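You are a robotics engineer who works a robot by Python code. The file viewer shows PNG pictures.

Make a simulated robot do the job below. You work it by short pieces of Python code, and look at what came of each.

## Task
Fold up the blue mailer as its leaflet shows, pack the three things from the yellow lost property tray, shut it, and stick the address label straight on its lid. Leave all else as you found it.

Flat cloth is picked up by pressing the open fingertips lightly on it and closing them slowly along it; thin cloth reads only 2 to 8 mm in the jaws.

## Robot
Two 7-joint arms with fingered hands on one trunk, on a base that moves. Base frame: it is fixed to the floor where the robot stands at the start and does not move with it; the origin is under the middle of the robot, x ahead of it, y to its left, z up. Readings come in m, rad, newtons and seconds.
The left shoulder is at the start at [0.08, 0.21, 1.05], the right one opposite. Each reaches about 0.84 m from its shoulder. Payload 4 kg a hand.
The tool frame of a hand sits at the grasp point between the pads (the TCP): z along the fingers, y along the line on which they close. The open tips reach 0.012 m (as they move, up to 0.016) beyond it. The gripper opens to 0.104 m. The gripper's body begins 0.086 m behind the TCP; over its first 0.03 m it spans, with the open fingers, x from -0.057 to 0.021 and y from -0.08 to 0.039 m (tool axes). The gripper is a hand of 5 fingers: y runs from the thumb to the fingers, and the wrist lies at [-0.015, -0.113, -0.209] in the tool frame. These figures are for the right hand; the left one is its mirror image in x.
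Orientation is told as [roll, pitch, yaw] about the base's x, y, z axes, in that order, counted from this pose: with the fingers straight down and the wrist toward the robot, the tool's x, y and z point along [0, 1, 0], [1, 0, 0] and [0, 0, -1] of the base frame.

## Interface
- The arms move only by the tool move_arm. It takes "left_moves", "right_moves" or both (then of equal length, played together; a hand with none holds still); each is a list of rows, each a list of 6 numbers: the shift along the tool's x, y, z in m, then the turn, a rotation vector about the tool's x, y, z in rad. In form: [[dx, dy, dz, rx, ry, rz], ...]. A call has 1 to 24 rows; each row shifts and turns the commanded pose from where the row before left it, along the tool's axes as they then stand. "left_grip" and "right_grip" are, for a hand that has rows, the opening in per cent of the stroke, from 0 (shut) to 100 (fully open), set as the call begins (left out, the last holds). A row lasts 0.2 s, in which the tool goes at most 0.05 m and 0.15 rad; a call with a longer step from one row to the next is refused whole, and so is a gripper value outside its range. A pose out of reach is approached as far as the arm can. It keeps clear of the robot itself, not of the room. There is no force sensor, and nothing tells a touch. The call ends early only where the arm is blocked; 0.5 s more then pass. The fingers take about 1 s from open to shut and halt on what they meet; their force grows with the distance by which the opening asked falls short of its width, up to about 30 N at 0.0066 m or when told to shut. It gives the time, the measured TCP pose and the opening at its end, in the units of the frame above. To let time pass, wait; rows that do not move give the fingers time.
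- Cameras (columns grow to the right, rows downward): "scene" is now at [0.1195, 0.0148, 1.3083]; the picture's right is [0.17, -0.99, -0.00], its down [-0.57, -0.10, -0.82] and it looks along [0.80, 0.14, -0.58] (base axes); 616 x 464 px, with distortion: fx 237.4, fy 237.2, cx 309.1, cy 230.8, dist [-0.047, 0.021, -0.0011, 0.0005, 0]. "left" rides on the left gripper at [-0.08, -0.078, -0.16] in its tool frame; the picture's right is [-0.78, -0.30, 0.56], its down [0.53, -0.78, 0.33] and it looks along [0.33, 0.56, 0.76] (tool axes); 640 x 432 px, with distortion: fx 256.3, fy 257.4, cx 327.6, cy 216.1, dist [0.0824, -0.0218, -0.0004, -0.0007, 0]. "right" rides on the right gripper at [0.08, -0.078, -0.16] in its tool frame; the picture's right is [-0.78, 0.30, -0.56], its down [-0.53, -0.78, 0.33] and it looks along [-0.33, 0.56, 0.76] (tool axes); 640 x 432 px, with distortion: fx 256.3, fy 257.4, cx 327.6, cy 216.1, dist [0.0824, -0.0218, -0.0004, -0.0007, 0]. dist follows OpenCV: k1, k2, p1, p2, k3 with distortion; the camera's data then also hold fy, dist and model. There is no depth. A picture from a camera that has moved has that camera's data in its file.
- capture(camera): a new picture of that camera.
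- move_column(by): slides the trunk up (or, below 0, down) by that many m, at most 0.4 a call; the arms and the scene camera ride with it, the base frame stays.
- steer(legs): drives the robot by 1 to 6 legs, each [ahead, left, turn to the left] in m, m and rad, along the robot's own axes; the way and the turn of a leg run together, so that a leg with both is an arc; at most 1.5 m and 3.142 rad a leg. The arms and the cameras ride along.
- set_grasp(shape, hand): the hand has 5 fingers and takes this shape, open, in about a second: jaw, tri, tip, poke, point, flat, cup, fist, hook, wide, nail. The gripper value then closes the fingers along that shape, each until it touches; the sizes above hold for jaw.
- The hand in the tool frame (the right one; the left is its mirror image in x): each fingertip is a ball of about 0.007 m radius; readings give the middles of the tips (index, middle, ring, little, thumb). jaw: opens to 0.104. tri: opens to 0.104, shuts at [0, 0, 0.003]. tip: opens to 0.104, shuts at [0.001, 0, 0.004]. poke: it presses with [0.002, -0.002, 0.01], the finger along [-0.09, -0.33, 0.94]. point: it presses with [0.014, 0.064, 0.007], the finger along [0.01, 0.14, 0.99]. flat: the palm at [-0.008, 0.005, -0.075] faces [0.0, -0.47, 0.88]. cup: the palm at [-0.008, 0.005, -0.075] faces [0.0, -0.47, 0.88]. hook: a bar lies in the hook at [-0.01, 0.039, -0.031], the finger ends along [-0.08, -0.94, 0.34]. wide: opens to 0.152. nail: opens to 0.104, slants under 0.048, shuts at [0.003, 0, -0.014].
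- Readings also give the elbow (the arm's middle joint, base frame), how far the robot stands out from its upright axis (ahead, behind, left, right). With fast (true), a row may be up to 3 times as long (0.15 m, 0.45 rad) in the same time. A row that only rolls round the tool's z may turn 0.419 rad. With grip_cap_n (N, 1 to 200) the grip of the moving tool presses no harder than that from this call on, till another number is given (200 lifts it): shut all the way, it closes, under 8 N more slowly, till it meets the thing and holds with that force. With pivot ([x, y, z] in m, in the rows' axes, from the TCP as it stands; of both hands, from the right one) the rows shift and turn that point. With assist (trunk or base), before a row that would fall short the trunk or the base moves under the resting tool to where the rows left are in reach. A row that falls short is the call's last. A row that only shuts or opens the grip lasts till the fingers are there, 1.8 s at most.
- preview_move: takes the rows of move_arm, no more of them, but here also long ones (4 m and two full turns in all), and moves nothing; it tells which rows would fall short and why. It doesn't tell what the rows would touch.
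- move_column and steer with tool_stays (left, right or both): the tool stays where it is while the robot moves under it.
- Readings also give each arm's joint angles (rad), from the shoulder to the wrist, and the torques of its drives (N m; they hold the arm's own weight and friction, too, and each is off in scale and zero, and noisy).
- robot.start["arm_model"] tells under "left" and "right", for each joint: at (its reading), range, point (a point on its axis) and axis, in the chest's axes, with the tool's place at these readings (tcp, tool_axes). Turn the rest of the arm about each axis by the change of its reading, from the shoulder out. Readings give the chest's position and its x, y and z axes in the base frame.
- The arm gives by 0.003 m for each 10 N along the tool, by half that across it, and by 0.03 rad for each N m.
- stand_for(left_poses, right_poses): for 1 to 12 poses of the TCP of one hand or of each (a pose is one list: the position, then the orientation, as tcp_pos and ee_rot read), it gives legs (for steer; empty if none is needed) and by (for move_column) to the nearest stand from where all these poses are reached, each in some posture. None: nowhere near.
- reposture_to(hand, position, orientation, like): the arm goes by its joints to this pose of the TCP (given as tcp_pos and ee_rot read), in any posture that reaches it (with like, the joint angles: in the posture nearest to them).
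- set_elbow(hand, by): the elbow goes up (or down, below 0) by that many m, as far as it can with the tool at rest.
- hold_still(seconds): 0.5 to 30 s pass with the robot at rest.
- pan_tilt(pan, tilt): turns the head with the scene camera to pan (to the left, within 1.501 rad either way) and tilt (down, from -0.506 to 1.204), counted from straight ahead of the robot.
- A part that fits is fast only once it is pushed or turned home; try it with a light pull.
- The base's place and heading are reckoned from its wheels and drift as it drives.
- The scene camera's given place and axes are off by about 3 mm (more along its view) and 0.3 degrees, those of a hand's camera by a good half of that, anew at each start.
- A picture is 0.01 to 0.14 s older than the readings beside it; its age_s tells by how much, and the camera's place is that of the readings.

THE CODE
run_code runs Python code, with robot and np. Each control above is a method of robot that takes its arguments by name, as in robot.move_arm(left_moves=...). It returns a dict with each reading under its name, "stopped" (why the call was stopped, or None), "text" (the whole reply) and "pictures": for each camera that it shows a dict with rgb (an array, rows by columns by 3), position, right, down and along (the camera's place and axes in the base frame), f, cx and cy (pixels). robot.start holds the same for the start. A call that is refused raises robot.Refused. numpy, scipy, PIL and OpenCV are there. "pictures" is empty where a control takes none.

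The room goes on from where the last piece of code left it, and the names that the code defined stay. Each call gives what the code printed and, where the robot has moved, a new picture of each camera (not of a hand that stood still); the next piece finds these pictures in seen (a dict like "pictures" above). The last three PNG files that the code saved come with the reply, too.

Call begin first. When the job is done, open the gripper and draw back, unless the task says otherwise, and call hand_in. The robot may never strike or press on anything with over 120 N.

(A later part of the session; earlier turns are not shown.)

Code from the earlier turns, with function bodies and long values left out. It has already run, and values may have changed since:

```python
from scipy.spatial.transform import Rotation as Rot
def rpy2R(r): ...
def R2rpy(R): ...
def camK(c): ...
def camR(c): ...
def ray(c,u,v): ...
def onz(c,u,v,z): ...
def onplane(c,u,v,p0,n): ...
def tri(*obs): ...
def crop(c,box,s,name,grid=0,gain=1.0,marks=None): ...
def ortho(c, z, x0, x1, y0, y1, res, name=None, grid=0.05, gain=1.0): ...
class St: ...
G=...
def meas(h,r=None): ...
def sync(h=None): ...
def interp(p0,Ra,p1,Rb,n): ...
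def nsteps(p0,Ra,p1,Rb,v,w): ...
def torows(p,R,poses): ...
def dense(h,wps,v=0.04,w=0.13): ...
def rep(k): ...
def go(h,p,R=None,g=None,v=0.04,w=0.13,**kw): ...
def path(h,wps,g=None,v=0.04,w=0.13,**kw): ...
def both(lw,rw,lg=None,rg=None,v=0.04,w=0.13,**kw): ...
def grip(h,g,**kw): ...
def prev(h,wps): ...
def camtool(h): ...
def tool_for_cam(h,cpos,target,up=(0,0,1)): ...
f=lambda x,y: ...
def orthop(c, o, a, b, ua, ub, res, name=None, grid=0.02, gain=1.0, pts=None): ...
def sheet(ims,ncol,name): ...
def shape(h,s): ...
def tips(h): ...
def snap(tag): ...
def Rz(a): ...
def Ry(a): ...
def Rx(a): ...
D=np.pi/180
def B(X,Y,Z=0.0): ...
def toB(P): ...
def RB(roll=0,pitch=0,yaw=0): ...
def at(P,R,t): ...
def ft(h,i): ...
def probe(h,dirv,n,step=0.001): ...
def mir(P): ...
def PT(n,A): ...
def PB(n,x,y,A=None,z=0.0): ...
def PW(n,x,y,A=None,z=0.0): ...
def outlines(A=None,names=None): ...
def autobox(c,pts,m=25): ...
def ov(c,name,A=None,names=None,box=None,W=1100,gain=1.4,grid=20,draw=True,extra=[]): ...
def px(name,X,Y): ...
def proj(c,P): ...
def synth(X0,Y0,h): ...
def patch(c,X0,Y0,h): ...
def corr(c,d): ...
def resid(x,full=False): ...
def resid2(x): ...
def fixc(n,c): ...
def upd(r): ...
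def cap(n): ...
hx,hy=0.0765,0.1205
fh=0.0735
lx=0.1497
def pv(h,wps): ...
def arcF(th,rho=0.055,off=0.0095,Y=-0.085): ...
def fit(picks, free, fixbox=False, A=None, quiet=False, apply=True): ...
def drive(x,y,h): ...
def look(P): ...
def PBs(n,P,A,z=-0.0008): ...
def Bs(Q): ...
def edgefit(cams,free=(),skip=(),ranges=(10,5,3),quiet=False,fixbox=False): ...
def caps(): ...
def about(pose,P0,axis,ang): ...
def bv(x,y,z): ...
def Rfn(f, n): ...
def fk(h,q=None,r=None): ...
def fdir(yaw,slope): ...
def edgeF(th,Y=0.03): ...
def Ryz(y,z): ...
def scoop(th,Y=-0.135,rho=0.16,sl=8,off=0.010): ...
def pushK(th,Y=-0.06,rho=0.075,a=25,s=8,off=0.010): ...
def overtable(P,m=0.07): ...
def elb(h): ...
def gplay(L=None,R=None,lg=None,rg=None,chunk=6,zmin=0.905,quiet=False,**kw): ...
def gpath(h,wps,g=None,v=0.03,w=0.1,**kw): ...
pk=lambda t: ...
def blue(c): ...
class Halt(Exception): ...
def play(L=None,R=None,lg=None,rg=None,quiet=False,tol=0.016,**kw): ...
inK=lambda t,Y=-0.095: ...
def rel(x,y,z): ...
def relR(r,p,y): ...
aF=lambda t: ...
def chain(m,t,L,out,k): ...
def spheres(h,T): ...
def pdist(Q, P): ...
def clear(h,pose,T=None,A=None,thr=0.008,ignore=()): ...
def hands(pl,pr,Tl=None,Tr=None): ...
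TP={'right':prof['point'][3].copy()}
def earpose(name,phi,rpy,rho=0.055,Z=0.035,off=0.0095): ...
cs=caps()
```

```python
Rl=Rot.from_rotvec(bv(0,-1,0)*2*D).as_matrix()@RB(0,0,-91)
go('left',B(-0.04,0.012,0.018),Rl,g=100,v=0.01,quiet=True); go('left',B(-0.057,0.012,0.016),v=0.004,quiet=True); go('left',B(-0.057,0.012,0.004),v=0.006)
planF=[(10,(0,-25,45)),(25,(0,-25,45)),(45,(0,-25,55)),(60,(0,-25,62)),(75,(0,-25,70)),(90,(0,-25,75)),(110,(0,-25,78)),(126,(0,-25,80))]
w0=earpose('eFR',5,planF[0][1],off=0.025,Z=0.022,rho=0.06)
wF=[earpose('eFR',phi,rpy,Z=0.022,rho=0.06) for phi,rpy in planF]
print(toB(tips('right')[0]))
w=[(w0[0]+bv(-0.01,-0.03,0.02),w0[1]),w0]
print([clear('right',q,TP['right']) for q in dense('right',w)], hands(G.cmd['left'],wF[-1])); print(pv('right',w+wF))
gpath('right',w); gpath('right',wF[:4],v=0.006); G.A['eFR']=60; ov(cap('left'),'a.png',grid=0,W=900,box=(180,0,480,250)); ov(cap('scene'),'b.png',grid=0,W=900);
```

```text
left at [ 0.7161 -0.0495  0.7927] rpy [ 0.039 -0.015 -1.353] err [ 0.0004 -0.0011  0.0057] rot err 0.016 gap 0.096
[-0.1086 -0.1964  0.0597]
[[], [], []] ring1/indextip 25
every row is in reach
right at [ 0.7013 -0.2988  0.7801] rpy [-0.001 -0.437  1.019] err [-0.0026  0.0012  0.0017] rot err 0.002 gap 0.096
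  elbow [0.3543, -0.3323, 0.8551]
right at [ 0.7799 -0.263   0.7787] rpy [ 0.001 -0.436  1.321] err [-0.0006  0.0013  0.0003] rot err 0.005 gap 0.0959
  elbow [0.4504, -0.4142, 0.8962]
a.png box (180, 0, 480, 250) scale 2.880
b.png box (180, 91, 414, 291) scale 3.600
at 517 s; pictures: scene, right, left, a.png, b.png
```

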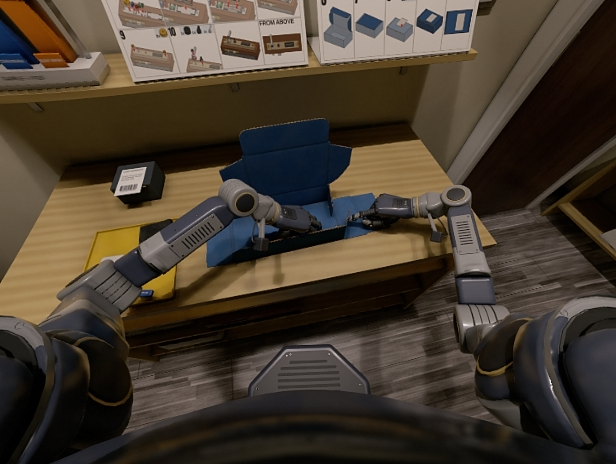

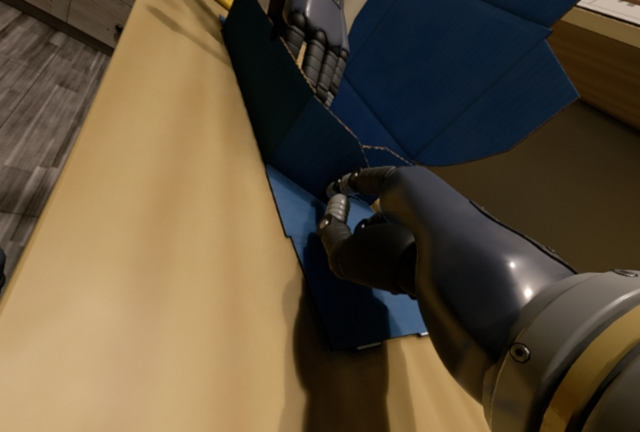

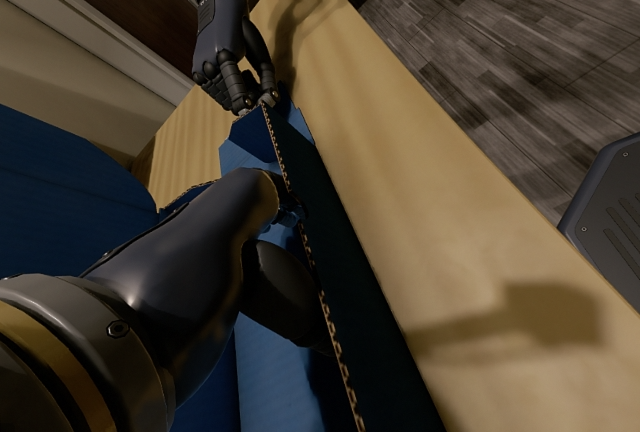

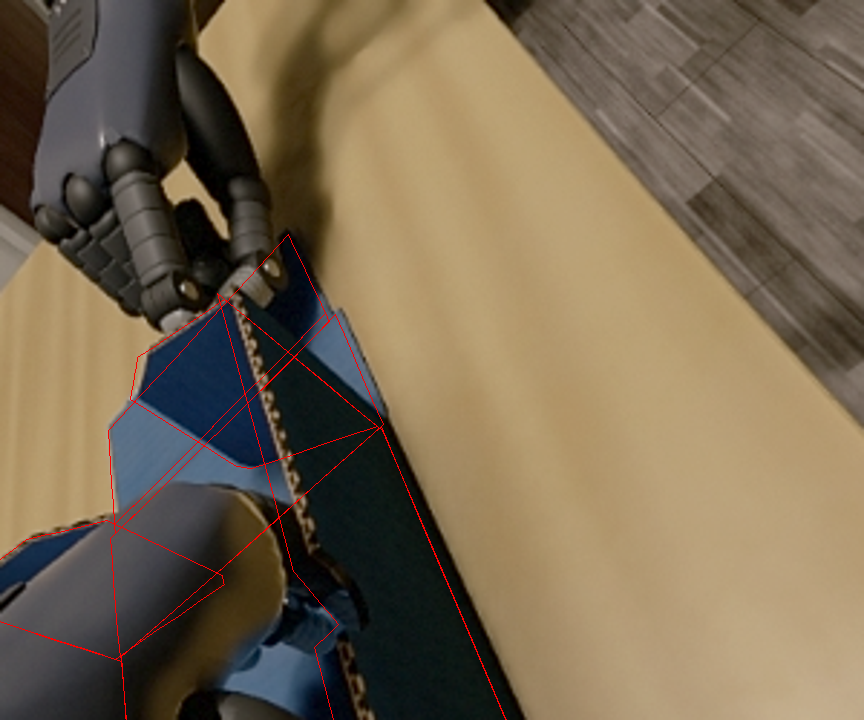

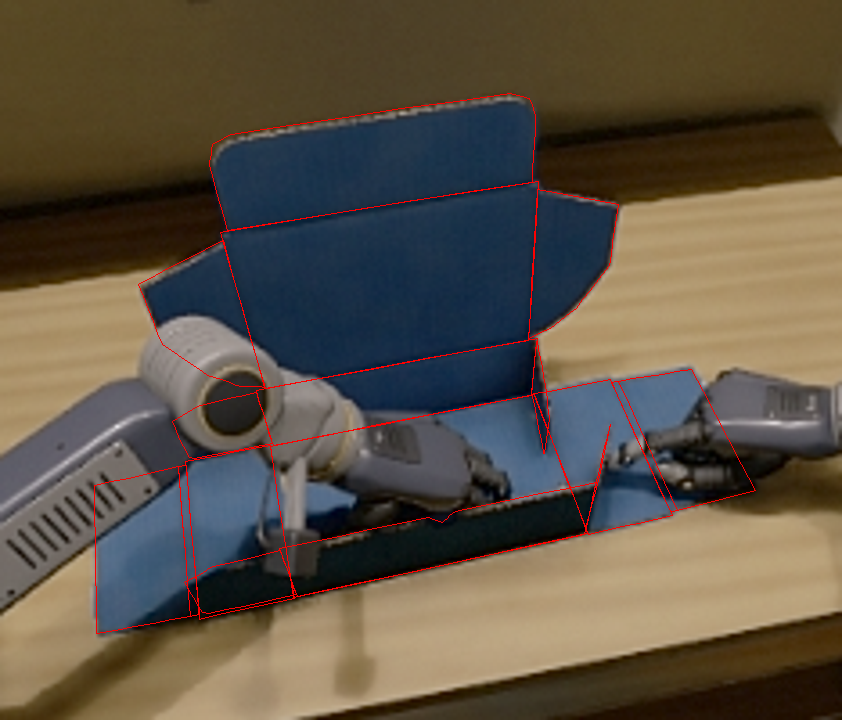

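```python
gpath('right',wF[4:],v=0.006); upd(robot.hold_still(seconds=5)); G.A['eFR']=125; ov(cap('scene'),'a.png',grid=0,W=800)
gpath('right',[wF[6],wF[5],wF[4],(wF[4][0]+bv(0,-0.05,0.04),None)],v=0.015)
G.A['eFR']=95; cs=caps(); ov(cs[0],'b.png',grid=0,W=900); ov(cs[2],'c.png',grid=0,W=900,box=(150,20,480,330));
```

```text
right at [ 0.7897 -0.1963  0.7779] rpy [-0.005 -0.439  1.635] err [-0.0004 -0.0001 -0.0005] rot err 0.006 gap 0.0961
  elbow [0.5127, -0.3966, 0.9261]
a.png box (180, 91, 414, 291) scale 3.200
right at [ 0.8066 -0.2971  0.8195] rpy [ 0.001 -0.441  1.454] err [0.0014 0.0003 0.0011] rot err 0.005 gap 0.096
  elbow [0.4988, -0.4359, 0.9401]
b.png box (180, 91, 414, 291) scale 3.600
c.png box (150, 20, 480, 330) scale 2.323
at 533 s; pictures: scene, right, left, a.png, b.png, c.png
```

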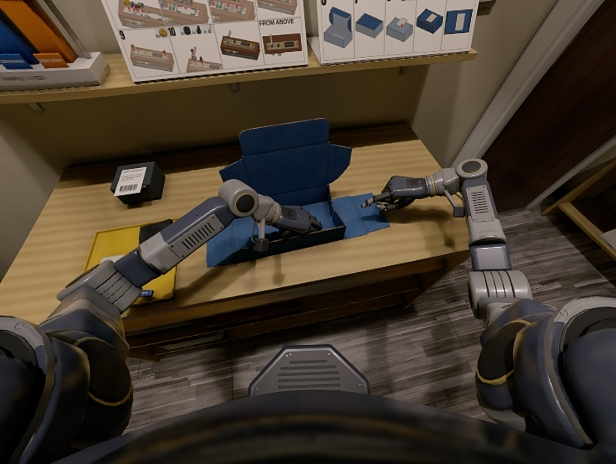

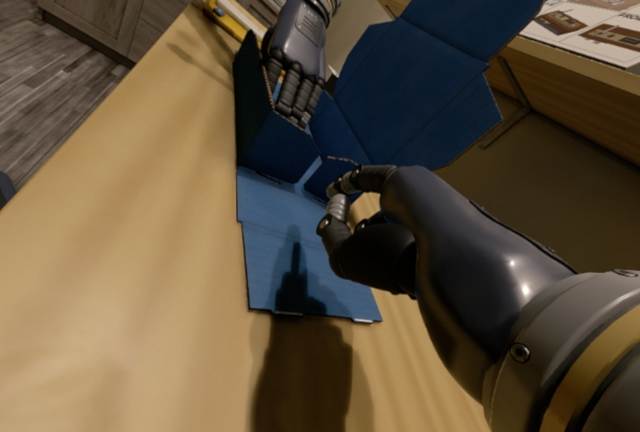

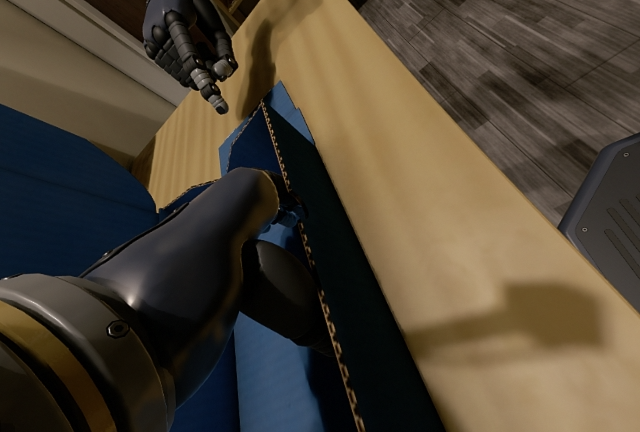

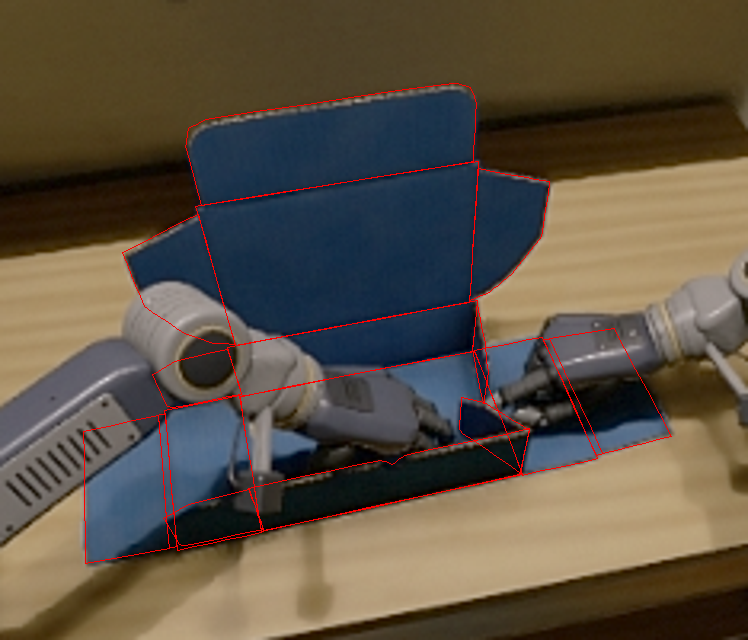

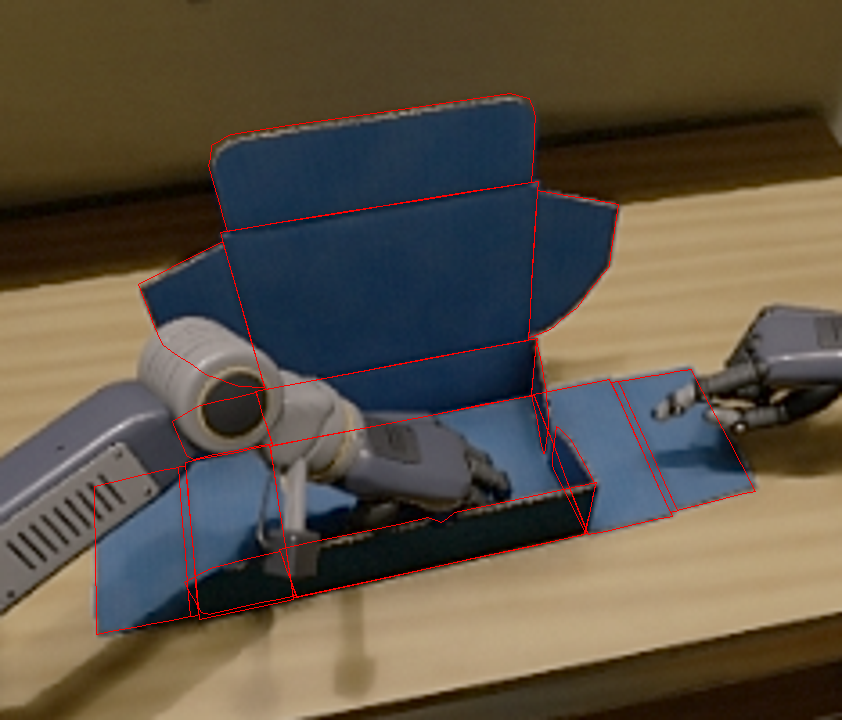

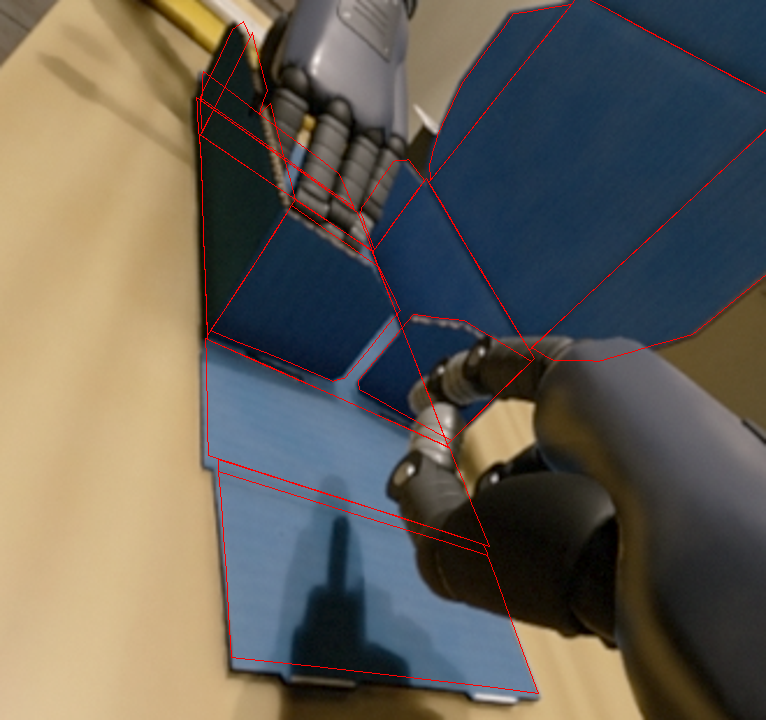

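```python
p,R=G.cmd['left']
path('left',[(p+bv(0.008,0,0.012),R),(p+bv(0.02,0,0.11),R)],v=0.015,quiet=True)
gpath('left',[(B(-0.03,0.27,0.14),RB(0,-15,-70))],quiet=True)
shape('left','point'); 
gpath('right',[(B(-0.02,-0.25,0.15),RB(0,0,85))],quiet=True); shape('right','jaw')
cs=caps(); edgefit(cs,['K','lid'],skip=('F','eFL','eFR','base','SL','SR'),ranges=(7,3))
Rr_=RB(0,0,88)
w=[(B(-0.015,-0.025,0.12),Rr_),(B(-0.015,-0.025,0.025),Rr_)]
print([clear('right',q) for q in dense('right',w)]); print(pv('right',w))
gpath('right',w); go('right',B(-0.015,-0.025,0.004),v=0.006); print(G.last['left_fingertips'])
cs=caps(); ov(cs[0],'b.png',grid=0,W=900);
```

```text
box [ 0.7731 -0.0482  0.2402] {'K': (90.7, 10), 'lid': (-1.8, 9)} n 444 med res 0.46
[[], [], [], [], [], [], [], [], []]
every row is in reach
right at [ 0.7622 -0.0774  0.8091] rpy [ 0.008 -0.001  1.779] err [-0.0023 -0.0014  0.0011] rot err 0.009 gap 0.1016
  elbow [0.5668, -0.3656, 0.9561]
right at [ 0.762  -0.0755  0.7919] rpy [-0.001 -0.017  1.778] err [-0.0025  0.0005  0.0049] rot err 0.017 gap 0.1011
[[-0.0126, 0.0591, 0.0035], [0.0098, -0.007, -0.0583], [0.0252, -0.0097, -0.0622], [0.0379, -0.0089, -0.0674], [-0.0185, 0.0318, -0.0273]]
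b.png box (181, 93, 414, 292) scale 3.618
at 550 s; pictures: scene, right, left, b.png
```

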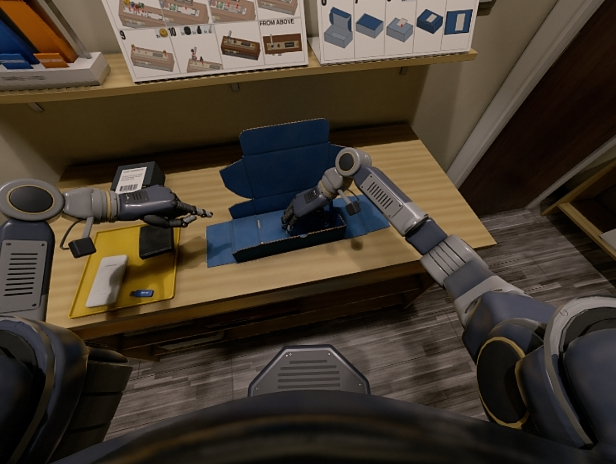

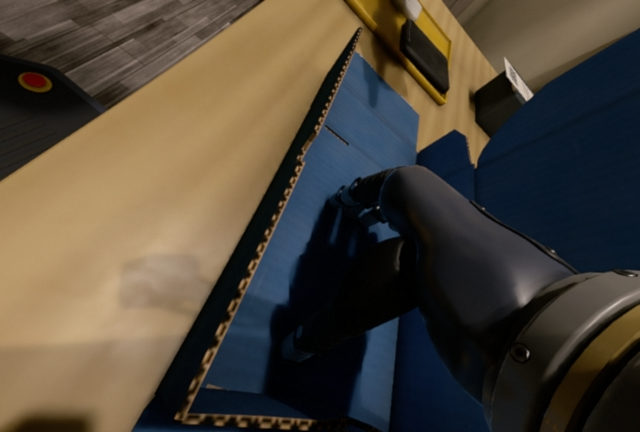

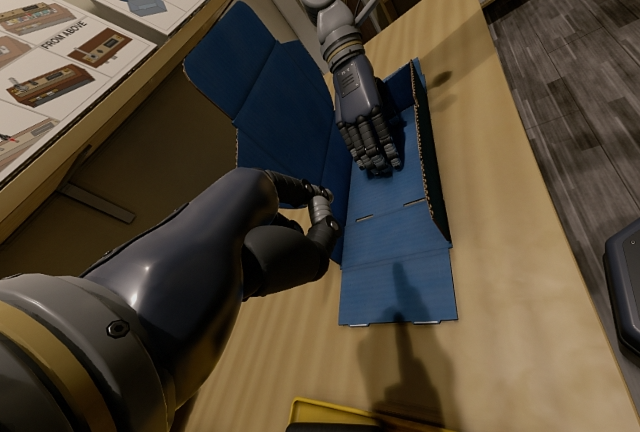

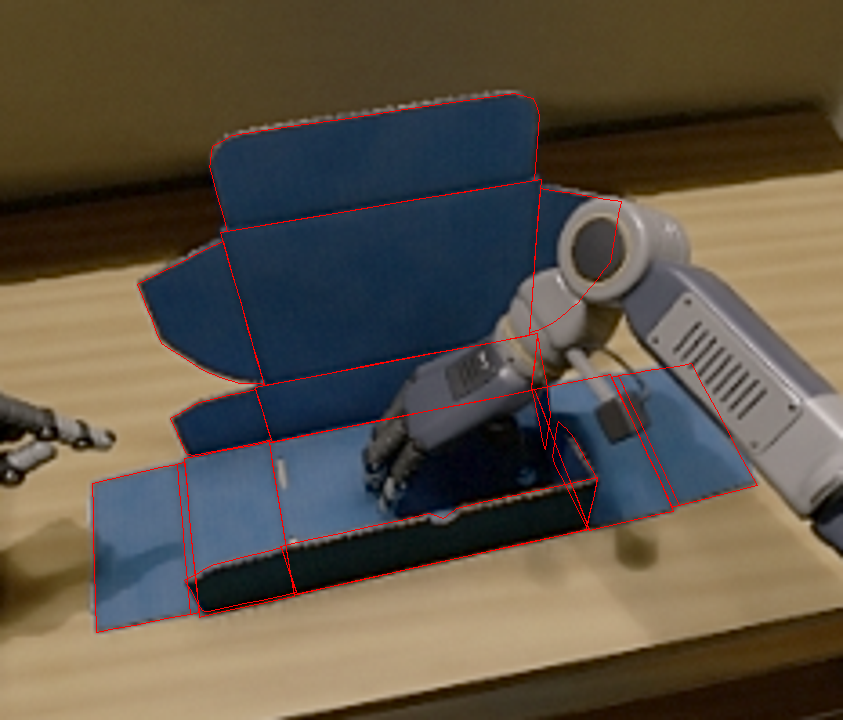

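```python
TP['left'][0]=[-0.013,0.061,0.002]
planK=[(0,(0,-22,84)),(20,(0,-22,84)),(45,(0,-25,82)),(70,(0,-25,75)),(90,(0,-25,70)),(110,(0,-25,65)),(127,(0,-25,62))]
w0=earpose('eKL',0,planK[0][1],off=0.024,Z=0.03,rho=0.058); pre=(w0[0]+bv(0,0.04,0.015),w0[1])
wK=[earpose('eKL',phi,rpy,Z=0.024,rho=0.058) for phi,rpy in planK]
w=[(pre[0]+bv(-0.03,0.02,0.05),pre[1]),pre,w0]
print([clear('left',q,TP['left']) for q in dense('left',w)],hands(wK[-1],G.cmd['right'])); print(pv('left',w+wK))
gpath('left',w); gpath('left',wK[:3],v=0.006); G.A['eKL']=45; ov(cap('scene'),'a.png',grid=0,W=900); ov(cap('right'),'b.png',grid=0,W=800,box=(300,0,560,260));
```

```text
[[], [], [], [], [], [], [], []] indextip/ring1 40
every row is in reach
left at [0.8214 0.2051 0.7917] rpy [ 0.001 -0.378 -1.225] err [-0.0004  0.0001 -0.0003] rot err 0.006 gap 0.0
  elbow [0.4761, 0.3276, 0.9694]
left at [0.7654 0.1797 0.7828] rpy [ 0.005 -0.437 -1.193] err [-0.0006 -0.0001 -0.0002] rot err 0.005 gap 0.096
  elbow [0.4077, 0.3221, 0.9264]
a.png box (181, 93, 414, 292) scale 3.618
b.png box (300, 0, 560, 260) scale 2.462
at 558 s; pictures: scene, right, left, a.png, b.png
```

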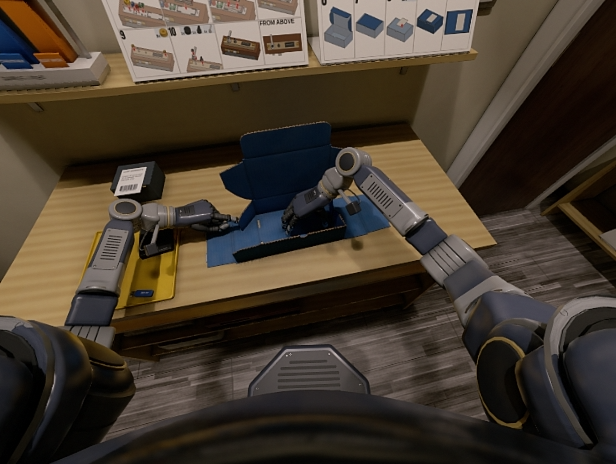

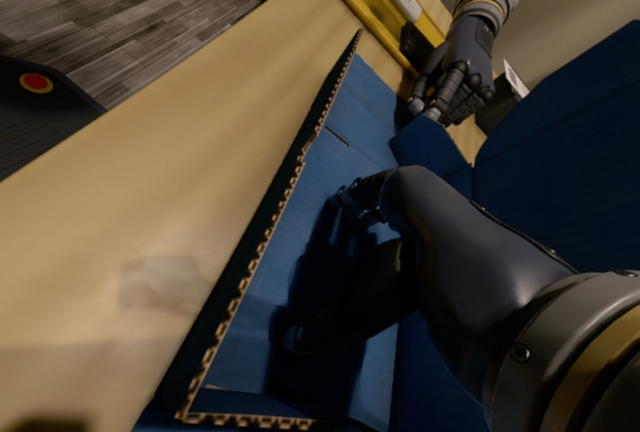

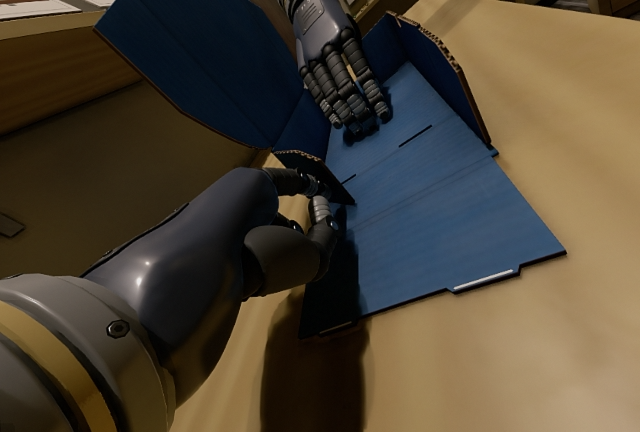

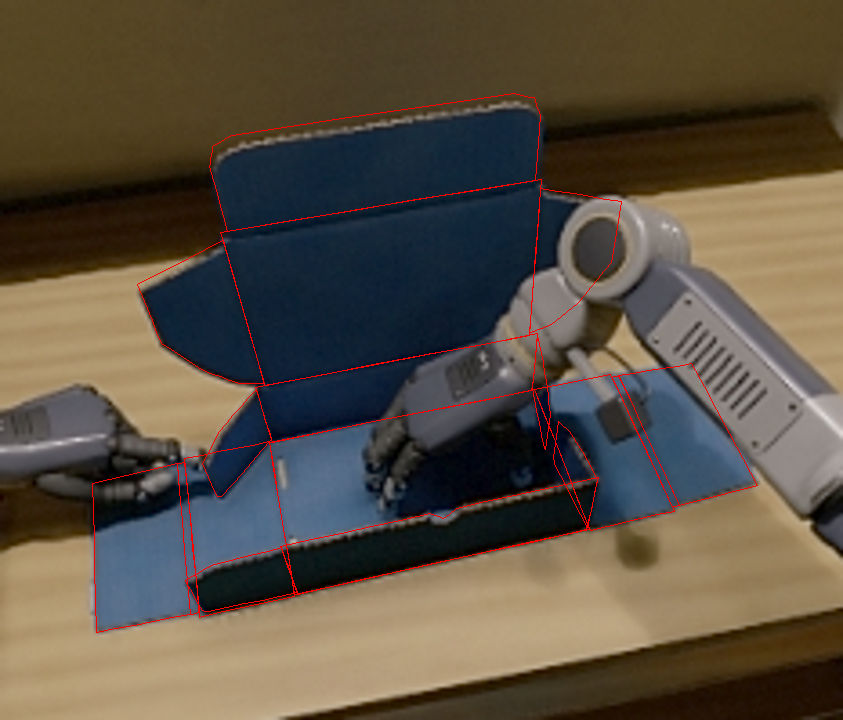

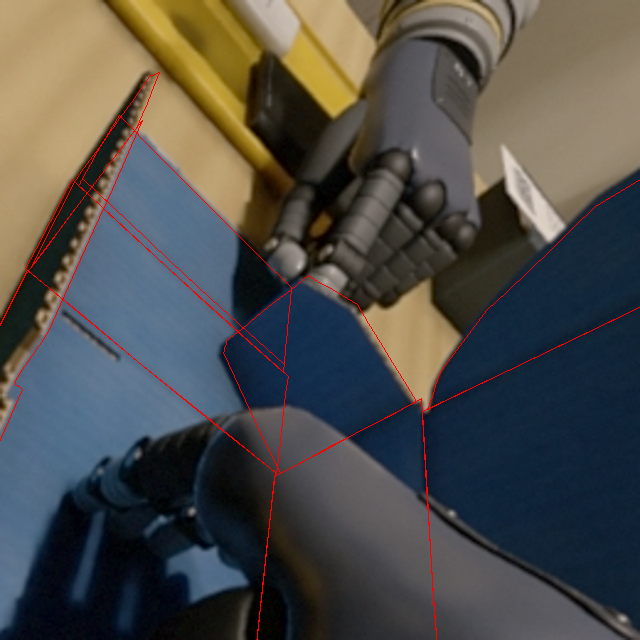

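```python
gpath('left',wK[3:],v=0.007); upd(robot.hold_still(seconds=5))
gpath('left',[wK[5],wK[4],wK[3],(wK[3][0]+bv(0,0.05,0.04),None)],v=0.015); G.A['eKL']=96
cs=caps(); ov(cs[0],'a.png',grid=0,W=800)
go('right',G.cmd['right'][0]+[0,0,0.014],v=0.006,quiet=True)
Rr_=Rot.from_rotvec(bv(0,-1,0)*2*D).as_matrix()@RB(0,0,91)
go('right',B(-0.04,-0.012,0.018),Rr_,g=100,v=0.01,quiet=True); go('right',B(-0.057,-0.012,0.016),v=0.004,quiet=True); go('right',B(-0.057,-0.012,0.004),v=0.006)
planF=[(0,(0,-25,50)),(25,(0,-25,50)),(45,(0,-25,55)),(60,(0,-25,62)),(75,(0,-25,70)),(90,(0,-25,75)),(110,(0,-25,78)),(126,(0,-25,80))]
w0=earpose('eFL',0,planF[0][1],off=0.026,Z=0.022,rho=0.06)
wF=[earpose('eFL',phi,rpy,Z=0.022,rho=0.06) for phi,rpy in planF]
p,R=G.cmd['left']
w=[(p+bv(-0.02,0.03,0.05),R),(w0[0]+bv(-0.01,0.05,0.08),w0[1]),(w0[0]+bv(-0.01,0.03,0.01),w0[1]),w0]
print([clear('left',q,TP['left']) for q in dense('left',w)], hands(wF[-1],G.cmd['right'])); print(pv('left',w+wF))
```

```text
left elbow 0.900 -> 0.930
left at [0.7473 0.0971 0.783 ] rpy [-0.004 -0.435 -0.837] err [-0.0003  0.0009 -0.    ] rot err 0.005 gap 0.0
  elbow [0.3409, 0.3404, 0.9301]
left at [0.7348 0.2049 0.8229] rpy [ 0.006 -0.433 -1.071] err [-0.0005  0.0005 -0.0001] rot err 0.006 gap 0.096
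  elbow [0.3499, 0.3746, 0.965]
a.png box (181, 93, 414, 292) scale 3.216
right at [ 0.7201 -0.0717  0.7935] rpy [-0.036 -0.016  1.83 ] err [-0.0005  0.0017  0.0065] rot err 0.017 gap 0.0957
[[], [], [], [], [], [], [], [], []] indextip/ring1 23
every row is in reach
at 581 s; pictures: scene, right, left, a.png
```

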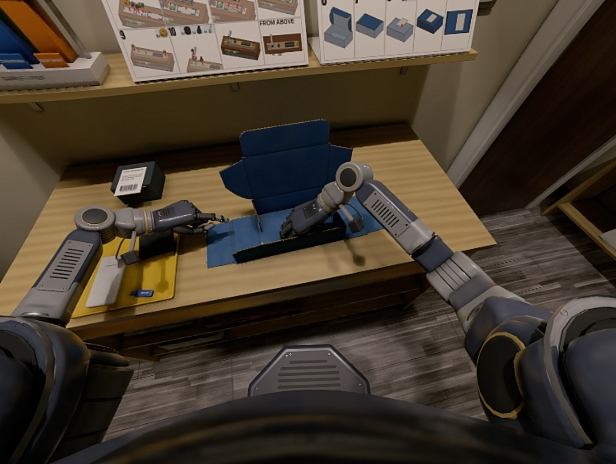

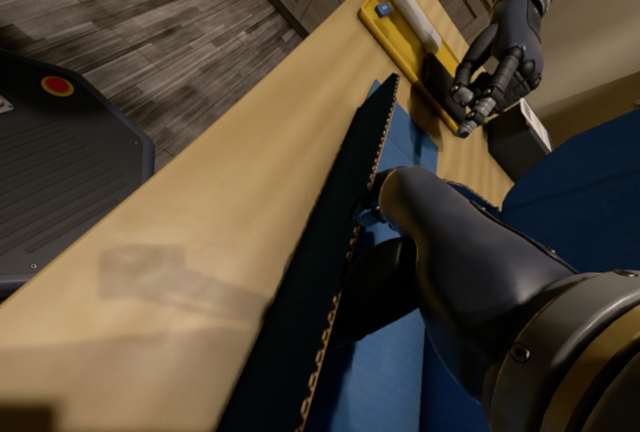

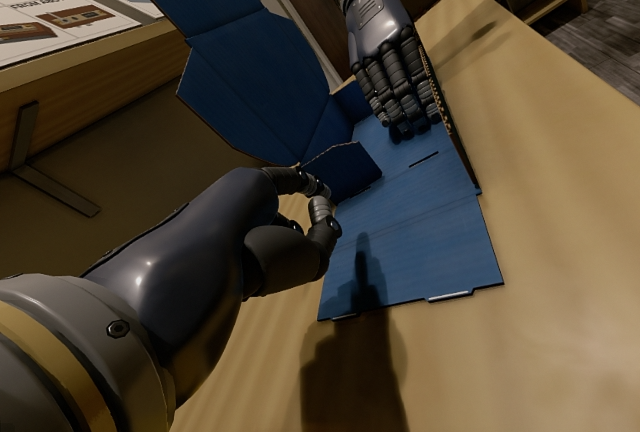

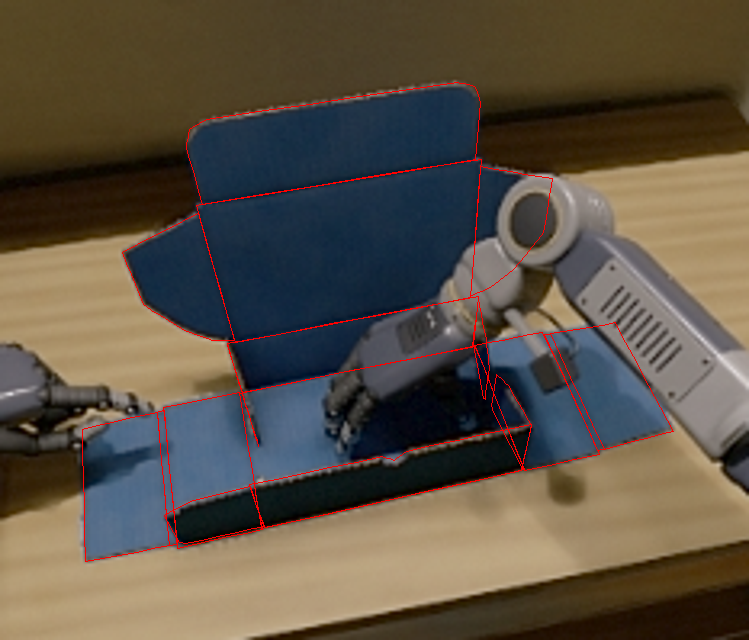

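```python
gpath('left',w); gpath('left',wF[:3],v=0.006); G.A['eFL']=45
b0=list(G.box); cs=caps(); edgefit(cs,['K'],skip=('F','eFL','eFR','base','SL','SR'),ranges=(7,3)); ov(cs[0],'a.png',grid=0,W=800)
if abs(G.box[2]-b0[2])<0.025:
    G.box=b0
    gpath('left',wF[3:],v=0.007); upd(robot.hold_still(seconds=5))
    gpath('left',[wF[6],wF[5],wF[4],(wF[4][0]+bv(0,0.05,0.05),None)],v=0.015); G.A['eFL']=95
    cs=caps(); ov(cs[0],'b.png',grid=0,W=900)
```

```text
Traceback (most recent call last):
  File "code86", line 2, in <module>
    gpath('left',w); gpath('left',wF[:3],v=0.006); G.A['eFL']=45
    ~~~~~^^^^^^^^^^
Halt: preview: left hand would fall short: row 1, 2 (row 1: joint 1, 5 at its end (1 is at the shoulder); short by 0.01 m and 0.035 rad; another posture of the arm reaches the last pose; with assist the robot looks for a place from which the rows are in reach)
left fingertips at the last pose, as now bent (base frame): [[0.622, 0.113, 0.812], [0.566, 0.183, 0.835], [0.572, 0.198, 0.838], [0.577, 0.209, 0.842], [
at 584 s; pictures: scene, right, left
```

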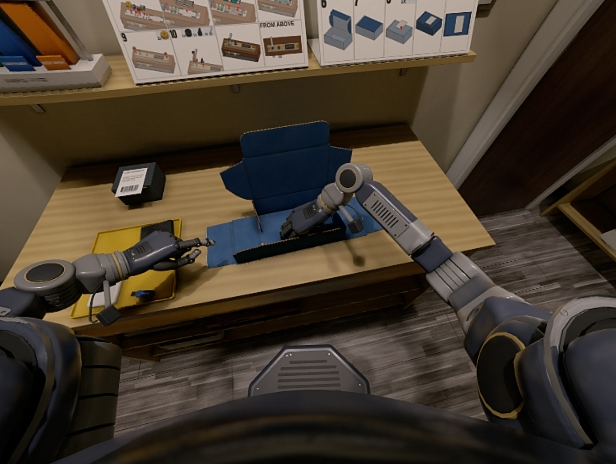

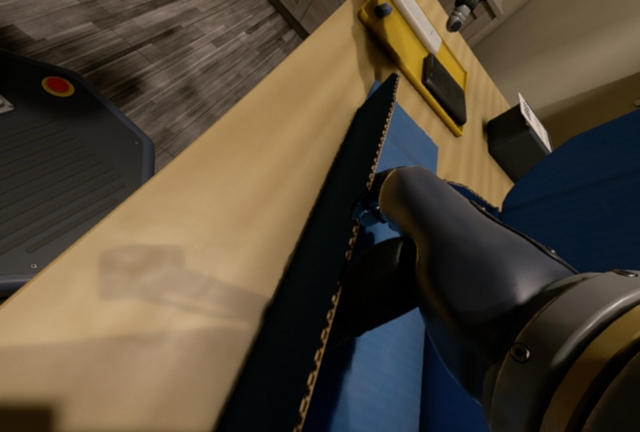

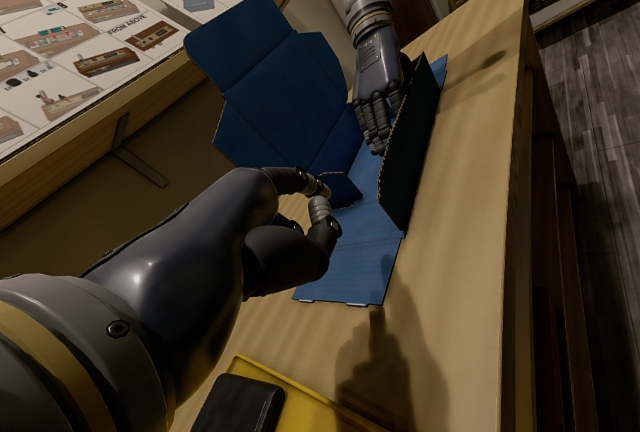

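```python
print(G.last['left_joint angles'],G.last['left_elbow'])
r=upd(robot.set_elbow(hand='left',by=-0.12)); print(r['left_joint angles'],r['left_elbow']); rep('left')
for y0 in (50,60,68):
    planF=[(0,(0,-25,y0)),(25,(0,-25,y0)),(45,(0,-25,max(y0,60))),(60,(0,-25,68)),(75,(0,-25,72)),(90,(0,-25,75)),(110,(0,-25,78)),(126,(0,-25,80))]
    w0=earpose('eFL',0,planF[0][1],off=0.026,Z=0.022,rho=0.06); wF=[earpose('eFL',phi,rpy,Z=0.022,rho=0.06) for phi,rpy in planF]
    w=[(w0[0]+bv(-0.01,0.03,0.02),w0[1]),w0]
    print(y0,clear('left',wF[0],TP['left']),pv('left',dense('left',w+wF)[:24]))
```

```text
[1.862, 1.422, -2.079, 1.925, 2.527, -0.597, -1.593] [0.2345, 0.408, 1.1193]
[1.862, 1.422, -2.077, 1.923, 2.525, -0.6, -1.592] [0.2325, 0.4121, 1.1197]
left at [0.625  0.2039 0.8633] rpy [ 0.    -0.433 -0.812] err [-0.0017 -0.0017 -0.0025] rot err 0.006 gap 0.096
50 ['eFL/indextip -0'] left hand would fall short: row 2, 3 (row 2: joint 1, 5 at its end (1 is at the shoulder); short by 0.017 m and 0.035 rad; another posture of the arm reaches the last pose; with assist the robot looks for a place from which the ro
60 ['eFL/indextip -0'] every row is in reach
68 ['eFL/indextip -0'] every row is in reach
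at 585 s; pictures: scene, right
```

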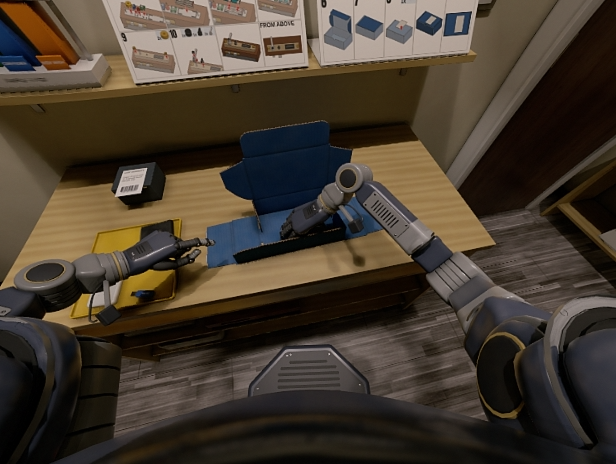

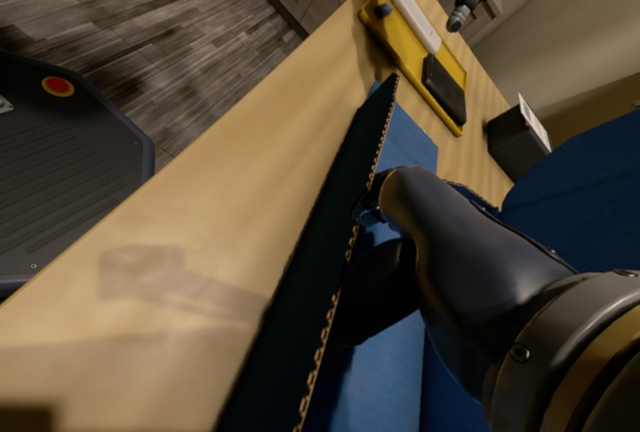

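```python
gpath('left',w); gpath('left',wF[:3],v=0.006); G.A['eFL']=45
b0=list(G.box); cs=caps(); edgefit(cs,['K'],skip=('F','eFL','eFR','base','SL','SR'),ranges=(7,3)); ov(cs[0],'a.png',grid=0,W=800)
if abs(G.box[2]-b0[2])<0.025:
    G.box=b0
    gpath('left',wF[3:],v=0.007); upd(robot.hold_still(seconds=5))
    gpath('left',[wF[6],wF[5],wF[4],(wF[4][0]+bv(0,0.05,0.05),None)],v=0.015); G.A['eFL']=95
    cs=caps(); ov(cs[0],'b.png',grid=0,W=900)
```

```text
left at [0.6089 0.1524 0.7815] rpy [-0.001 -0.437 -0.946] err [-0.0001 -0.0011  0.0005] rot err 0.001 gap 0.096
  elbow [0.2609, 0.4104, 1.064]
left at [0.6705 0.1569 0.7816] rpy [-0.001 -0.437 -0.946] err [-0.001  -0.0007  0.0006] rot err 0.001 gap 0.0961
  elbow [0.3144, 0.4151, 1.0529]
box [ 0.7737 -0.0482  0.2393] {'K': (91.8, 12)} n 222 med res 0.28
a.png box (181, 96, 414, 292) scale 3.265
left at [0.7186 0.0897 0.7799] rpy [-0.004 -0.439 -1.156] err [-0.0006 -0.0012 -0.0011] rot err 0.005 gap 0.0962
  elbow [0.4041, 0.4002, 1.0284]
left at [0.6887 0.1875 0.8318] rpy [-0.003 -0.436 -1.016] err [ 0.0003 -0.0011  0.0008] rot err 0.003 gap 0.0002
  elbow [0.3234, 0.4222, 1.0716]
b.png box (181, 95, 414, 292) scale 3.655
at 608 s; pictures: scene, left, a.png, b.png
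```

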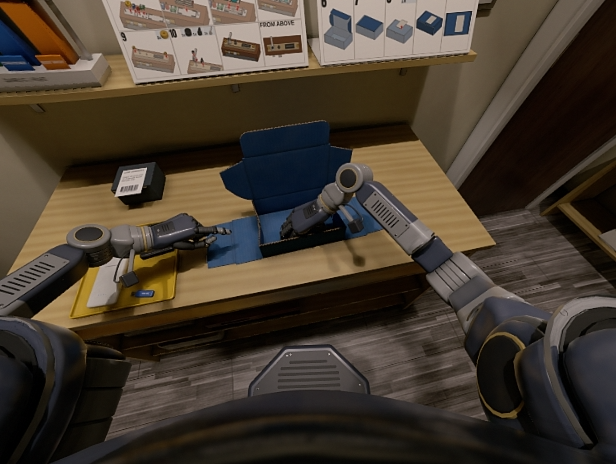

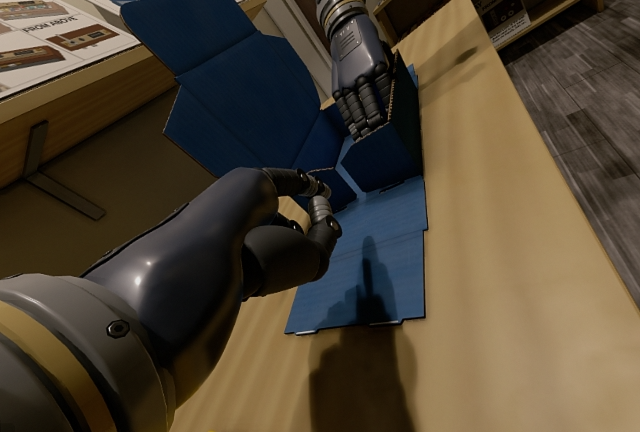

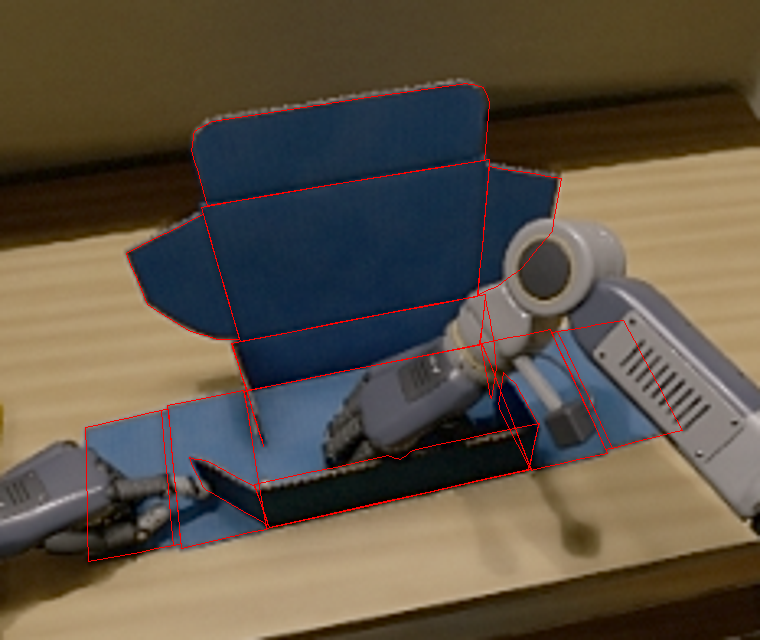

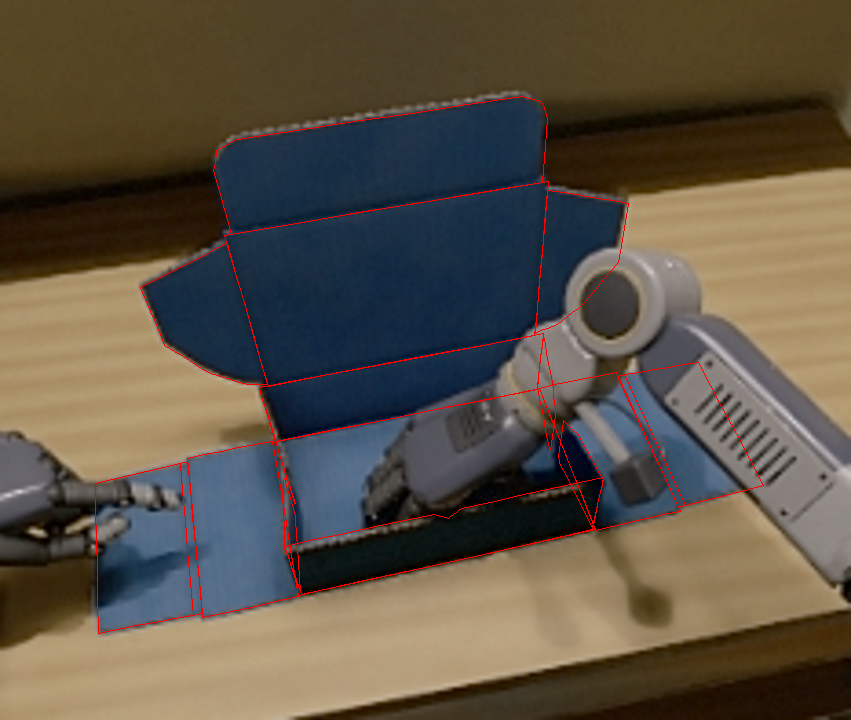

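```python
gpath('left',[(B(-0.01,0.25,0.10),RB(0,0,-88))],quiet=True)
shape('left','nail'); grip('left',40,quiet=True); print(G.last['left_fingertips'])
go('right',G.cmd['right'][0]+[0,0,0.014],v=0.006,quiet=True)
Rr_=RB(0,0,88); go('right',B(-0.015,-0.015,0.018),Rr_,g=100,v=0.01,quiet=True); go('right',B(-0.015,-0.015,0.004),v=0.006)
tt=ft('left',4); Rn=RB(0,-8,-90)
gpath('left',[at(B(0,0.292,0.04),Rn,tt),at(B(0,0.292,0.012),Rn,tt)],v=0.015)
probe('left',[0,0,-1],5,0.002)
ov(cap('left'),'a.png',grid=0,W=900,box=(240,130,480,400),draw=False);
```

```text
[[-0.0014, 0.0268, -0.0136], [0.009, -0.0031, -0.0473], [0.0249, -0.0068, -0.0567], [0.0375, -0.0079, -0.0623], [-0.0012, -0.0284, -0.0145]]
right at [ 0.7608 -0.065   0.7929] rpy [-0.005 -0.017  1.784] err [-0.0013  0.0013  0.0059] rot err 0.019 gap 0.1
left at [0.7125 0.2057 0.7844] rpy [-0.002 -0.134 -1.334] err [ 0.0005 -0.0007 -0.0002] rot err 0.007 gap 0.0416
  elbow [0.4282, 0.4184, 1.1056]
cmd [0.712  0.2064 0.7826] err [-0.001  -0.0005  0.0012] tips z [0.8009 0.8302 0.839  0.8444 0.7943] tq [0.11, 11.51, 5.15, 1.62, 0.97, -0.18, -0.03]
cmd [0.712  0.2064 0.7806] err [ 0.0004 -0.0007 -0.0008] tips z [0.7969 0.8262 0.835  0.8404 0.7903] tq [0.19, 11.43, 5.18, 1.5, 0.9, -0.26, -0.01]
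cmd [0.712  0.2064 0.7786] err [ 0.0004 -0.0018  0.0002] tips z [0.7959 0.8252 0.834  0.8394 0.7893] tq [-0.44, 11.64, 5.27, 1.62, 0.93, -0.11, -0.04]
cmd [0.712  0.2064 0.7766] err [ 0.0001 -0.0008 -0.0005] tips z [0.7932 0.8225 0.8313 0.8367 0.7866] tq [0.02, 11.48, 4.99, 1.69, 0.87, -0.14, -0.03]
cmd [0.712  0.2064 0.7746] err [ 0.0005 -0.0009  0.0012] tips z [0.7928 0.8223 0.8311 0.8365 0.7864] tq [-1.07, 10.72, 4.11, 1.73, 0.56, 0.1, -0.03]
a.png box (240, 130, 480, 400) scale 2.667
at 624 s; pictures: scene, right, left, a.png
```

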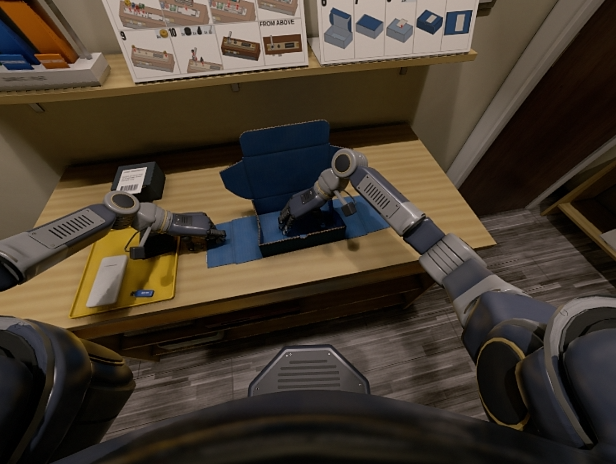

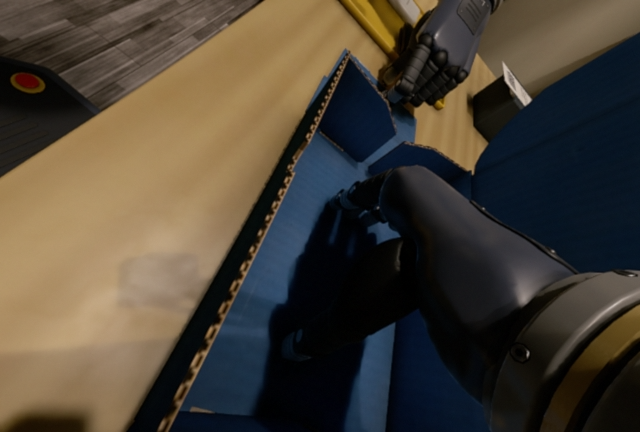

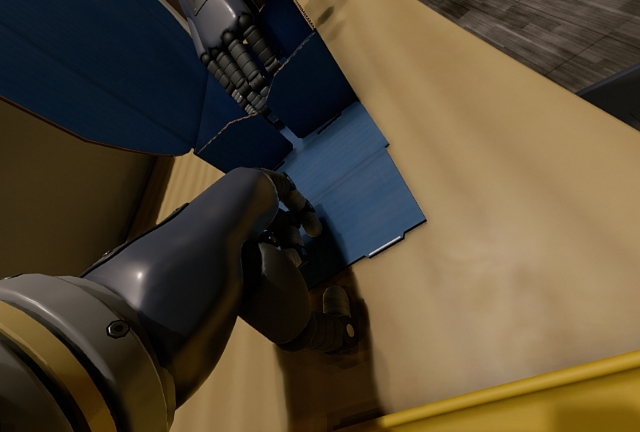

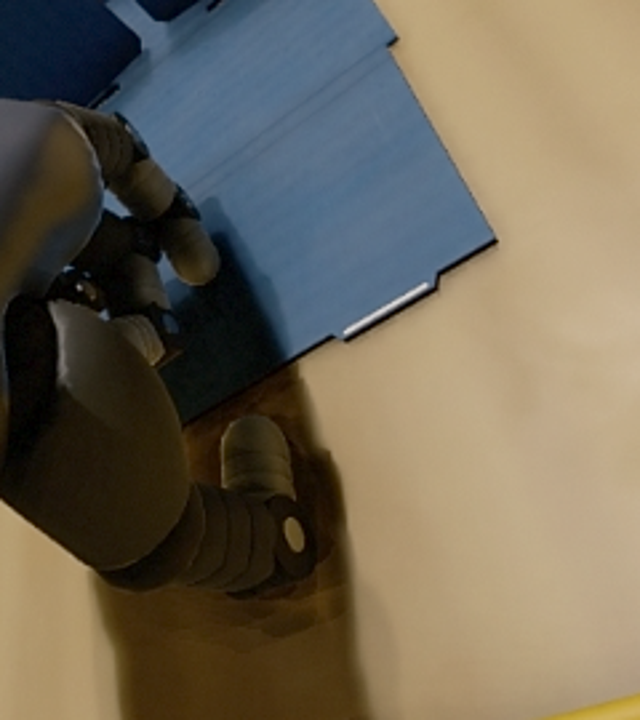

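```python
p=G.cmd['left'][0]; ims=[]
for d in (0.014,0.021,0.028):
    go('left',p+bv(0,-d,0),v=0.002); print(toB(tips('left')[4]),G.last['left_joint torques'])
    ims.append(crop(cap('left'),(270,170,450,370),3,'t.png',gain=1.8))
sheet(ims,3,'a.png'); ov(cap('scene'),'t.png',grid=0,W=800);
```

```text
left at [0.7156 0.1939 0.7771] rpy [ 0.    -0.133 -1.332] err [0.0002 0.0011 0.0025] rot err 0.007 gap 0.0416
[0.0005 0.2789 0.0047] [-1.43, 9.46, 3.26, 2.25, 0.77, 0.03, -0.11]
left at [0.7169 0.1908 0.7774] rpy [ 0.001 -0.129 -1.33 ] err [-0.0001  0.0048  0.0028] rot err 0.011 gap 0.0416
[0.0002 0.278  0.0043] [-4.23, 6.81, 3.8, 4.06, 1.5, 0.04, 0.02]
left at [0.7197 0.1845 0.7755] rpy [ 0.003 -0.132 -1.327] err [0.001  0.0053 0.0009] rot err 0.009 gap 0.0414
[0.0027 0.2687 0.0035] [-3.38, 7.64, 4.31, 3.77, 1.5, 0.0, 0.02]
t.png box (181, 95, 414, 292) scale 3.249
at 630 s; pictures: scene, left, a.png, t.png
```

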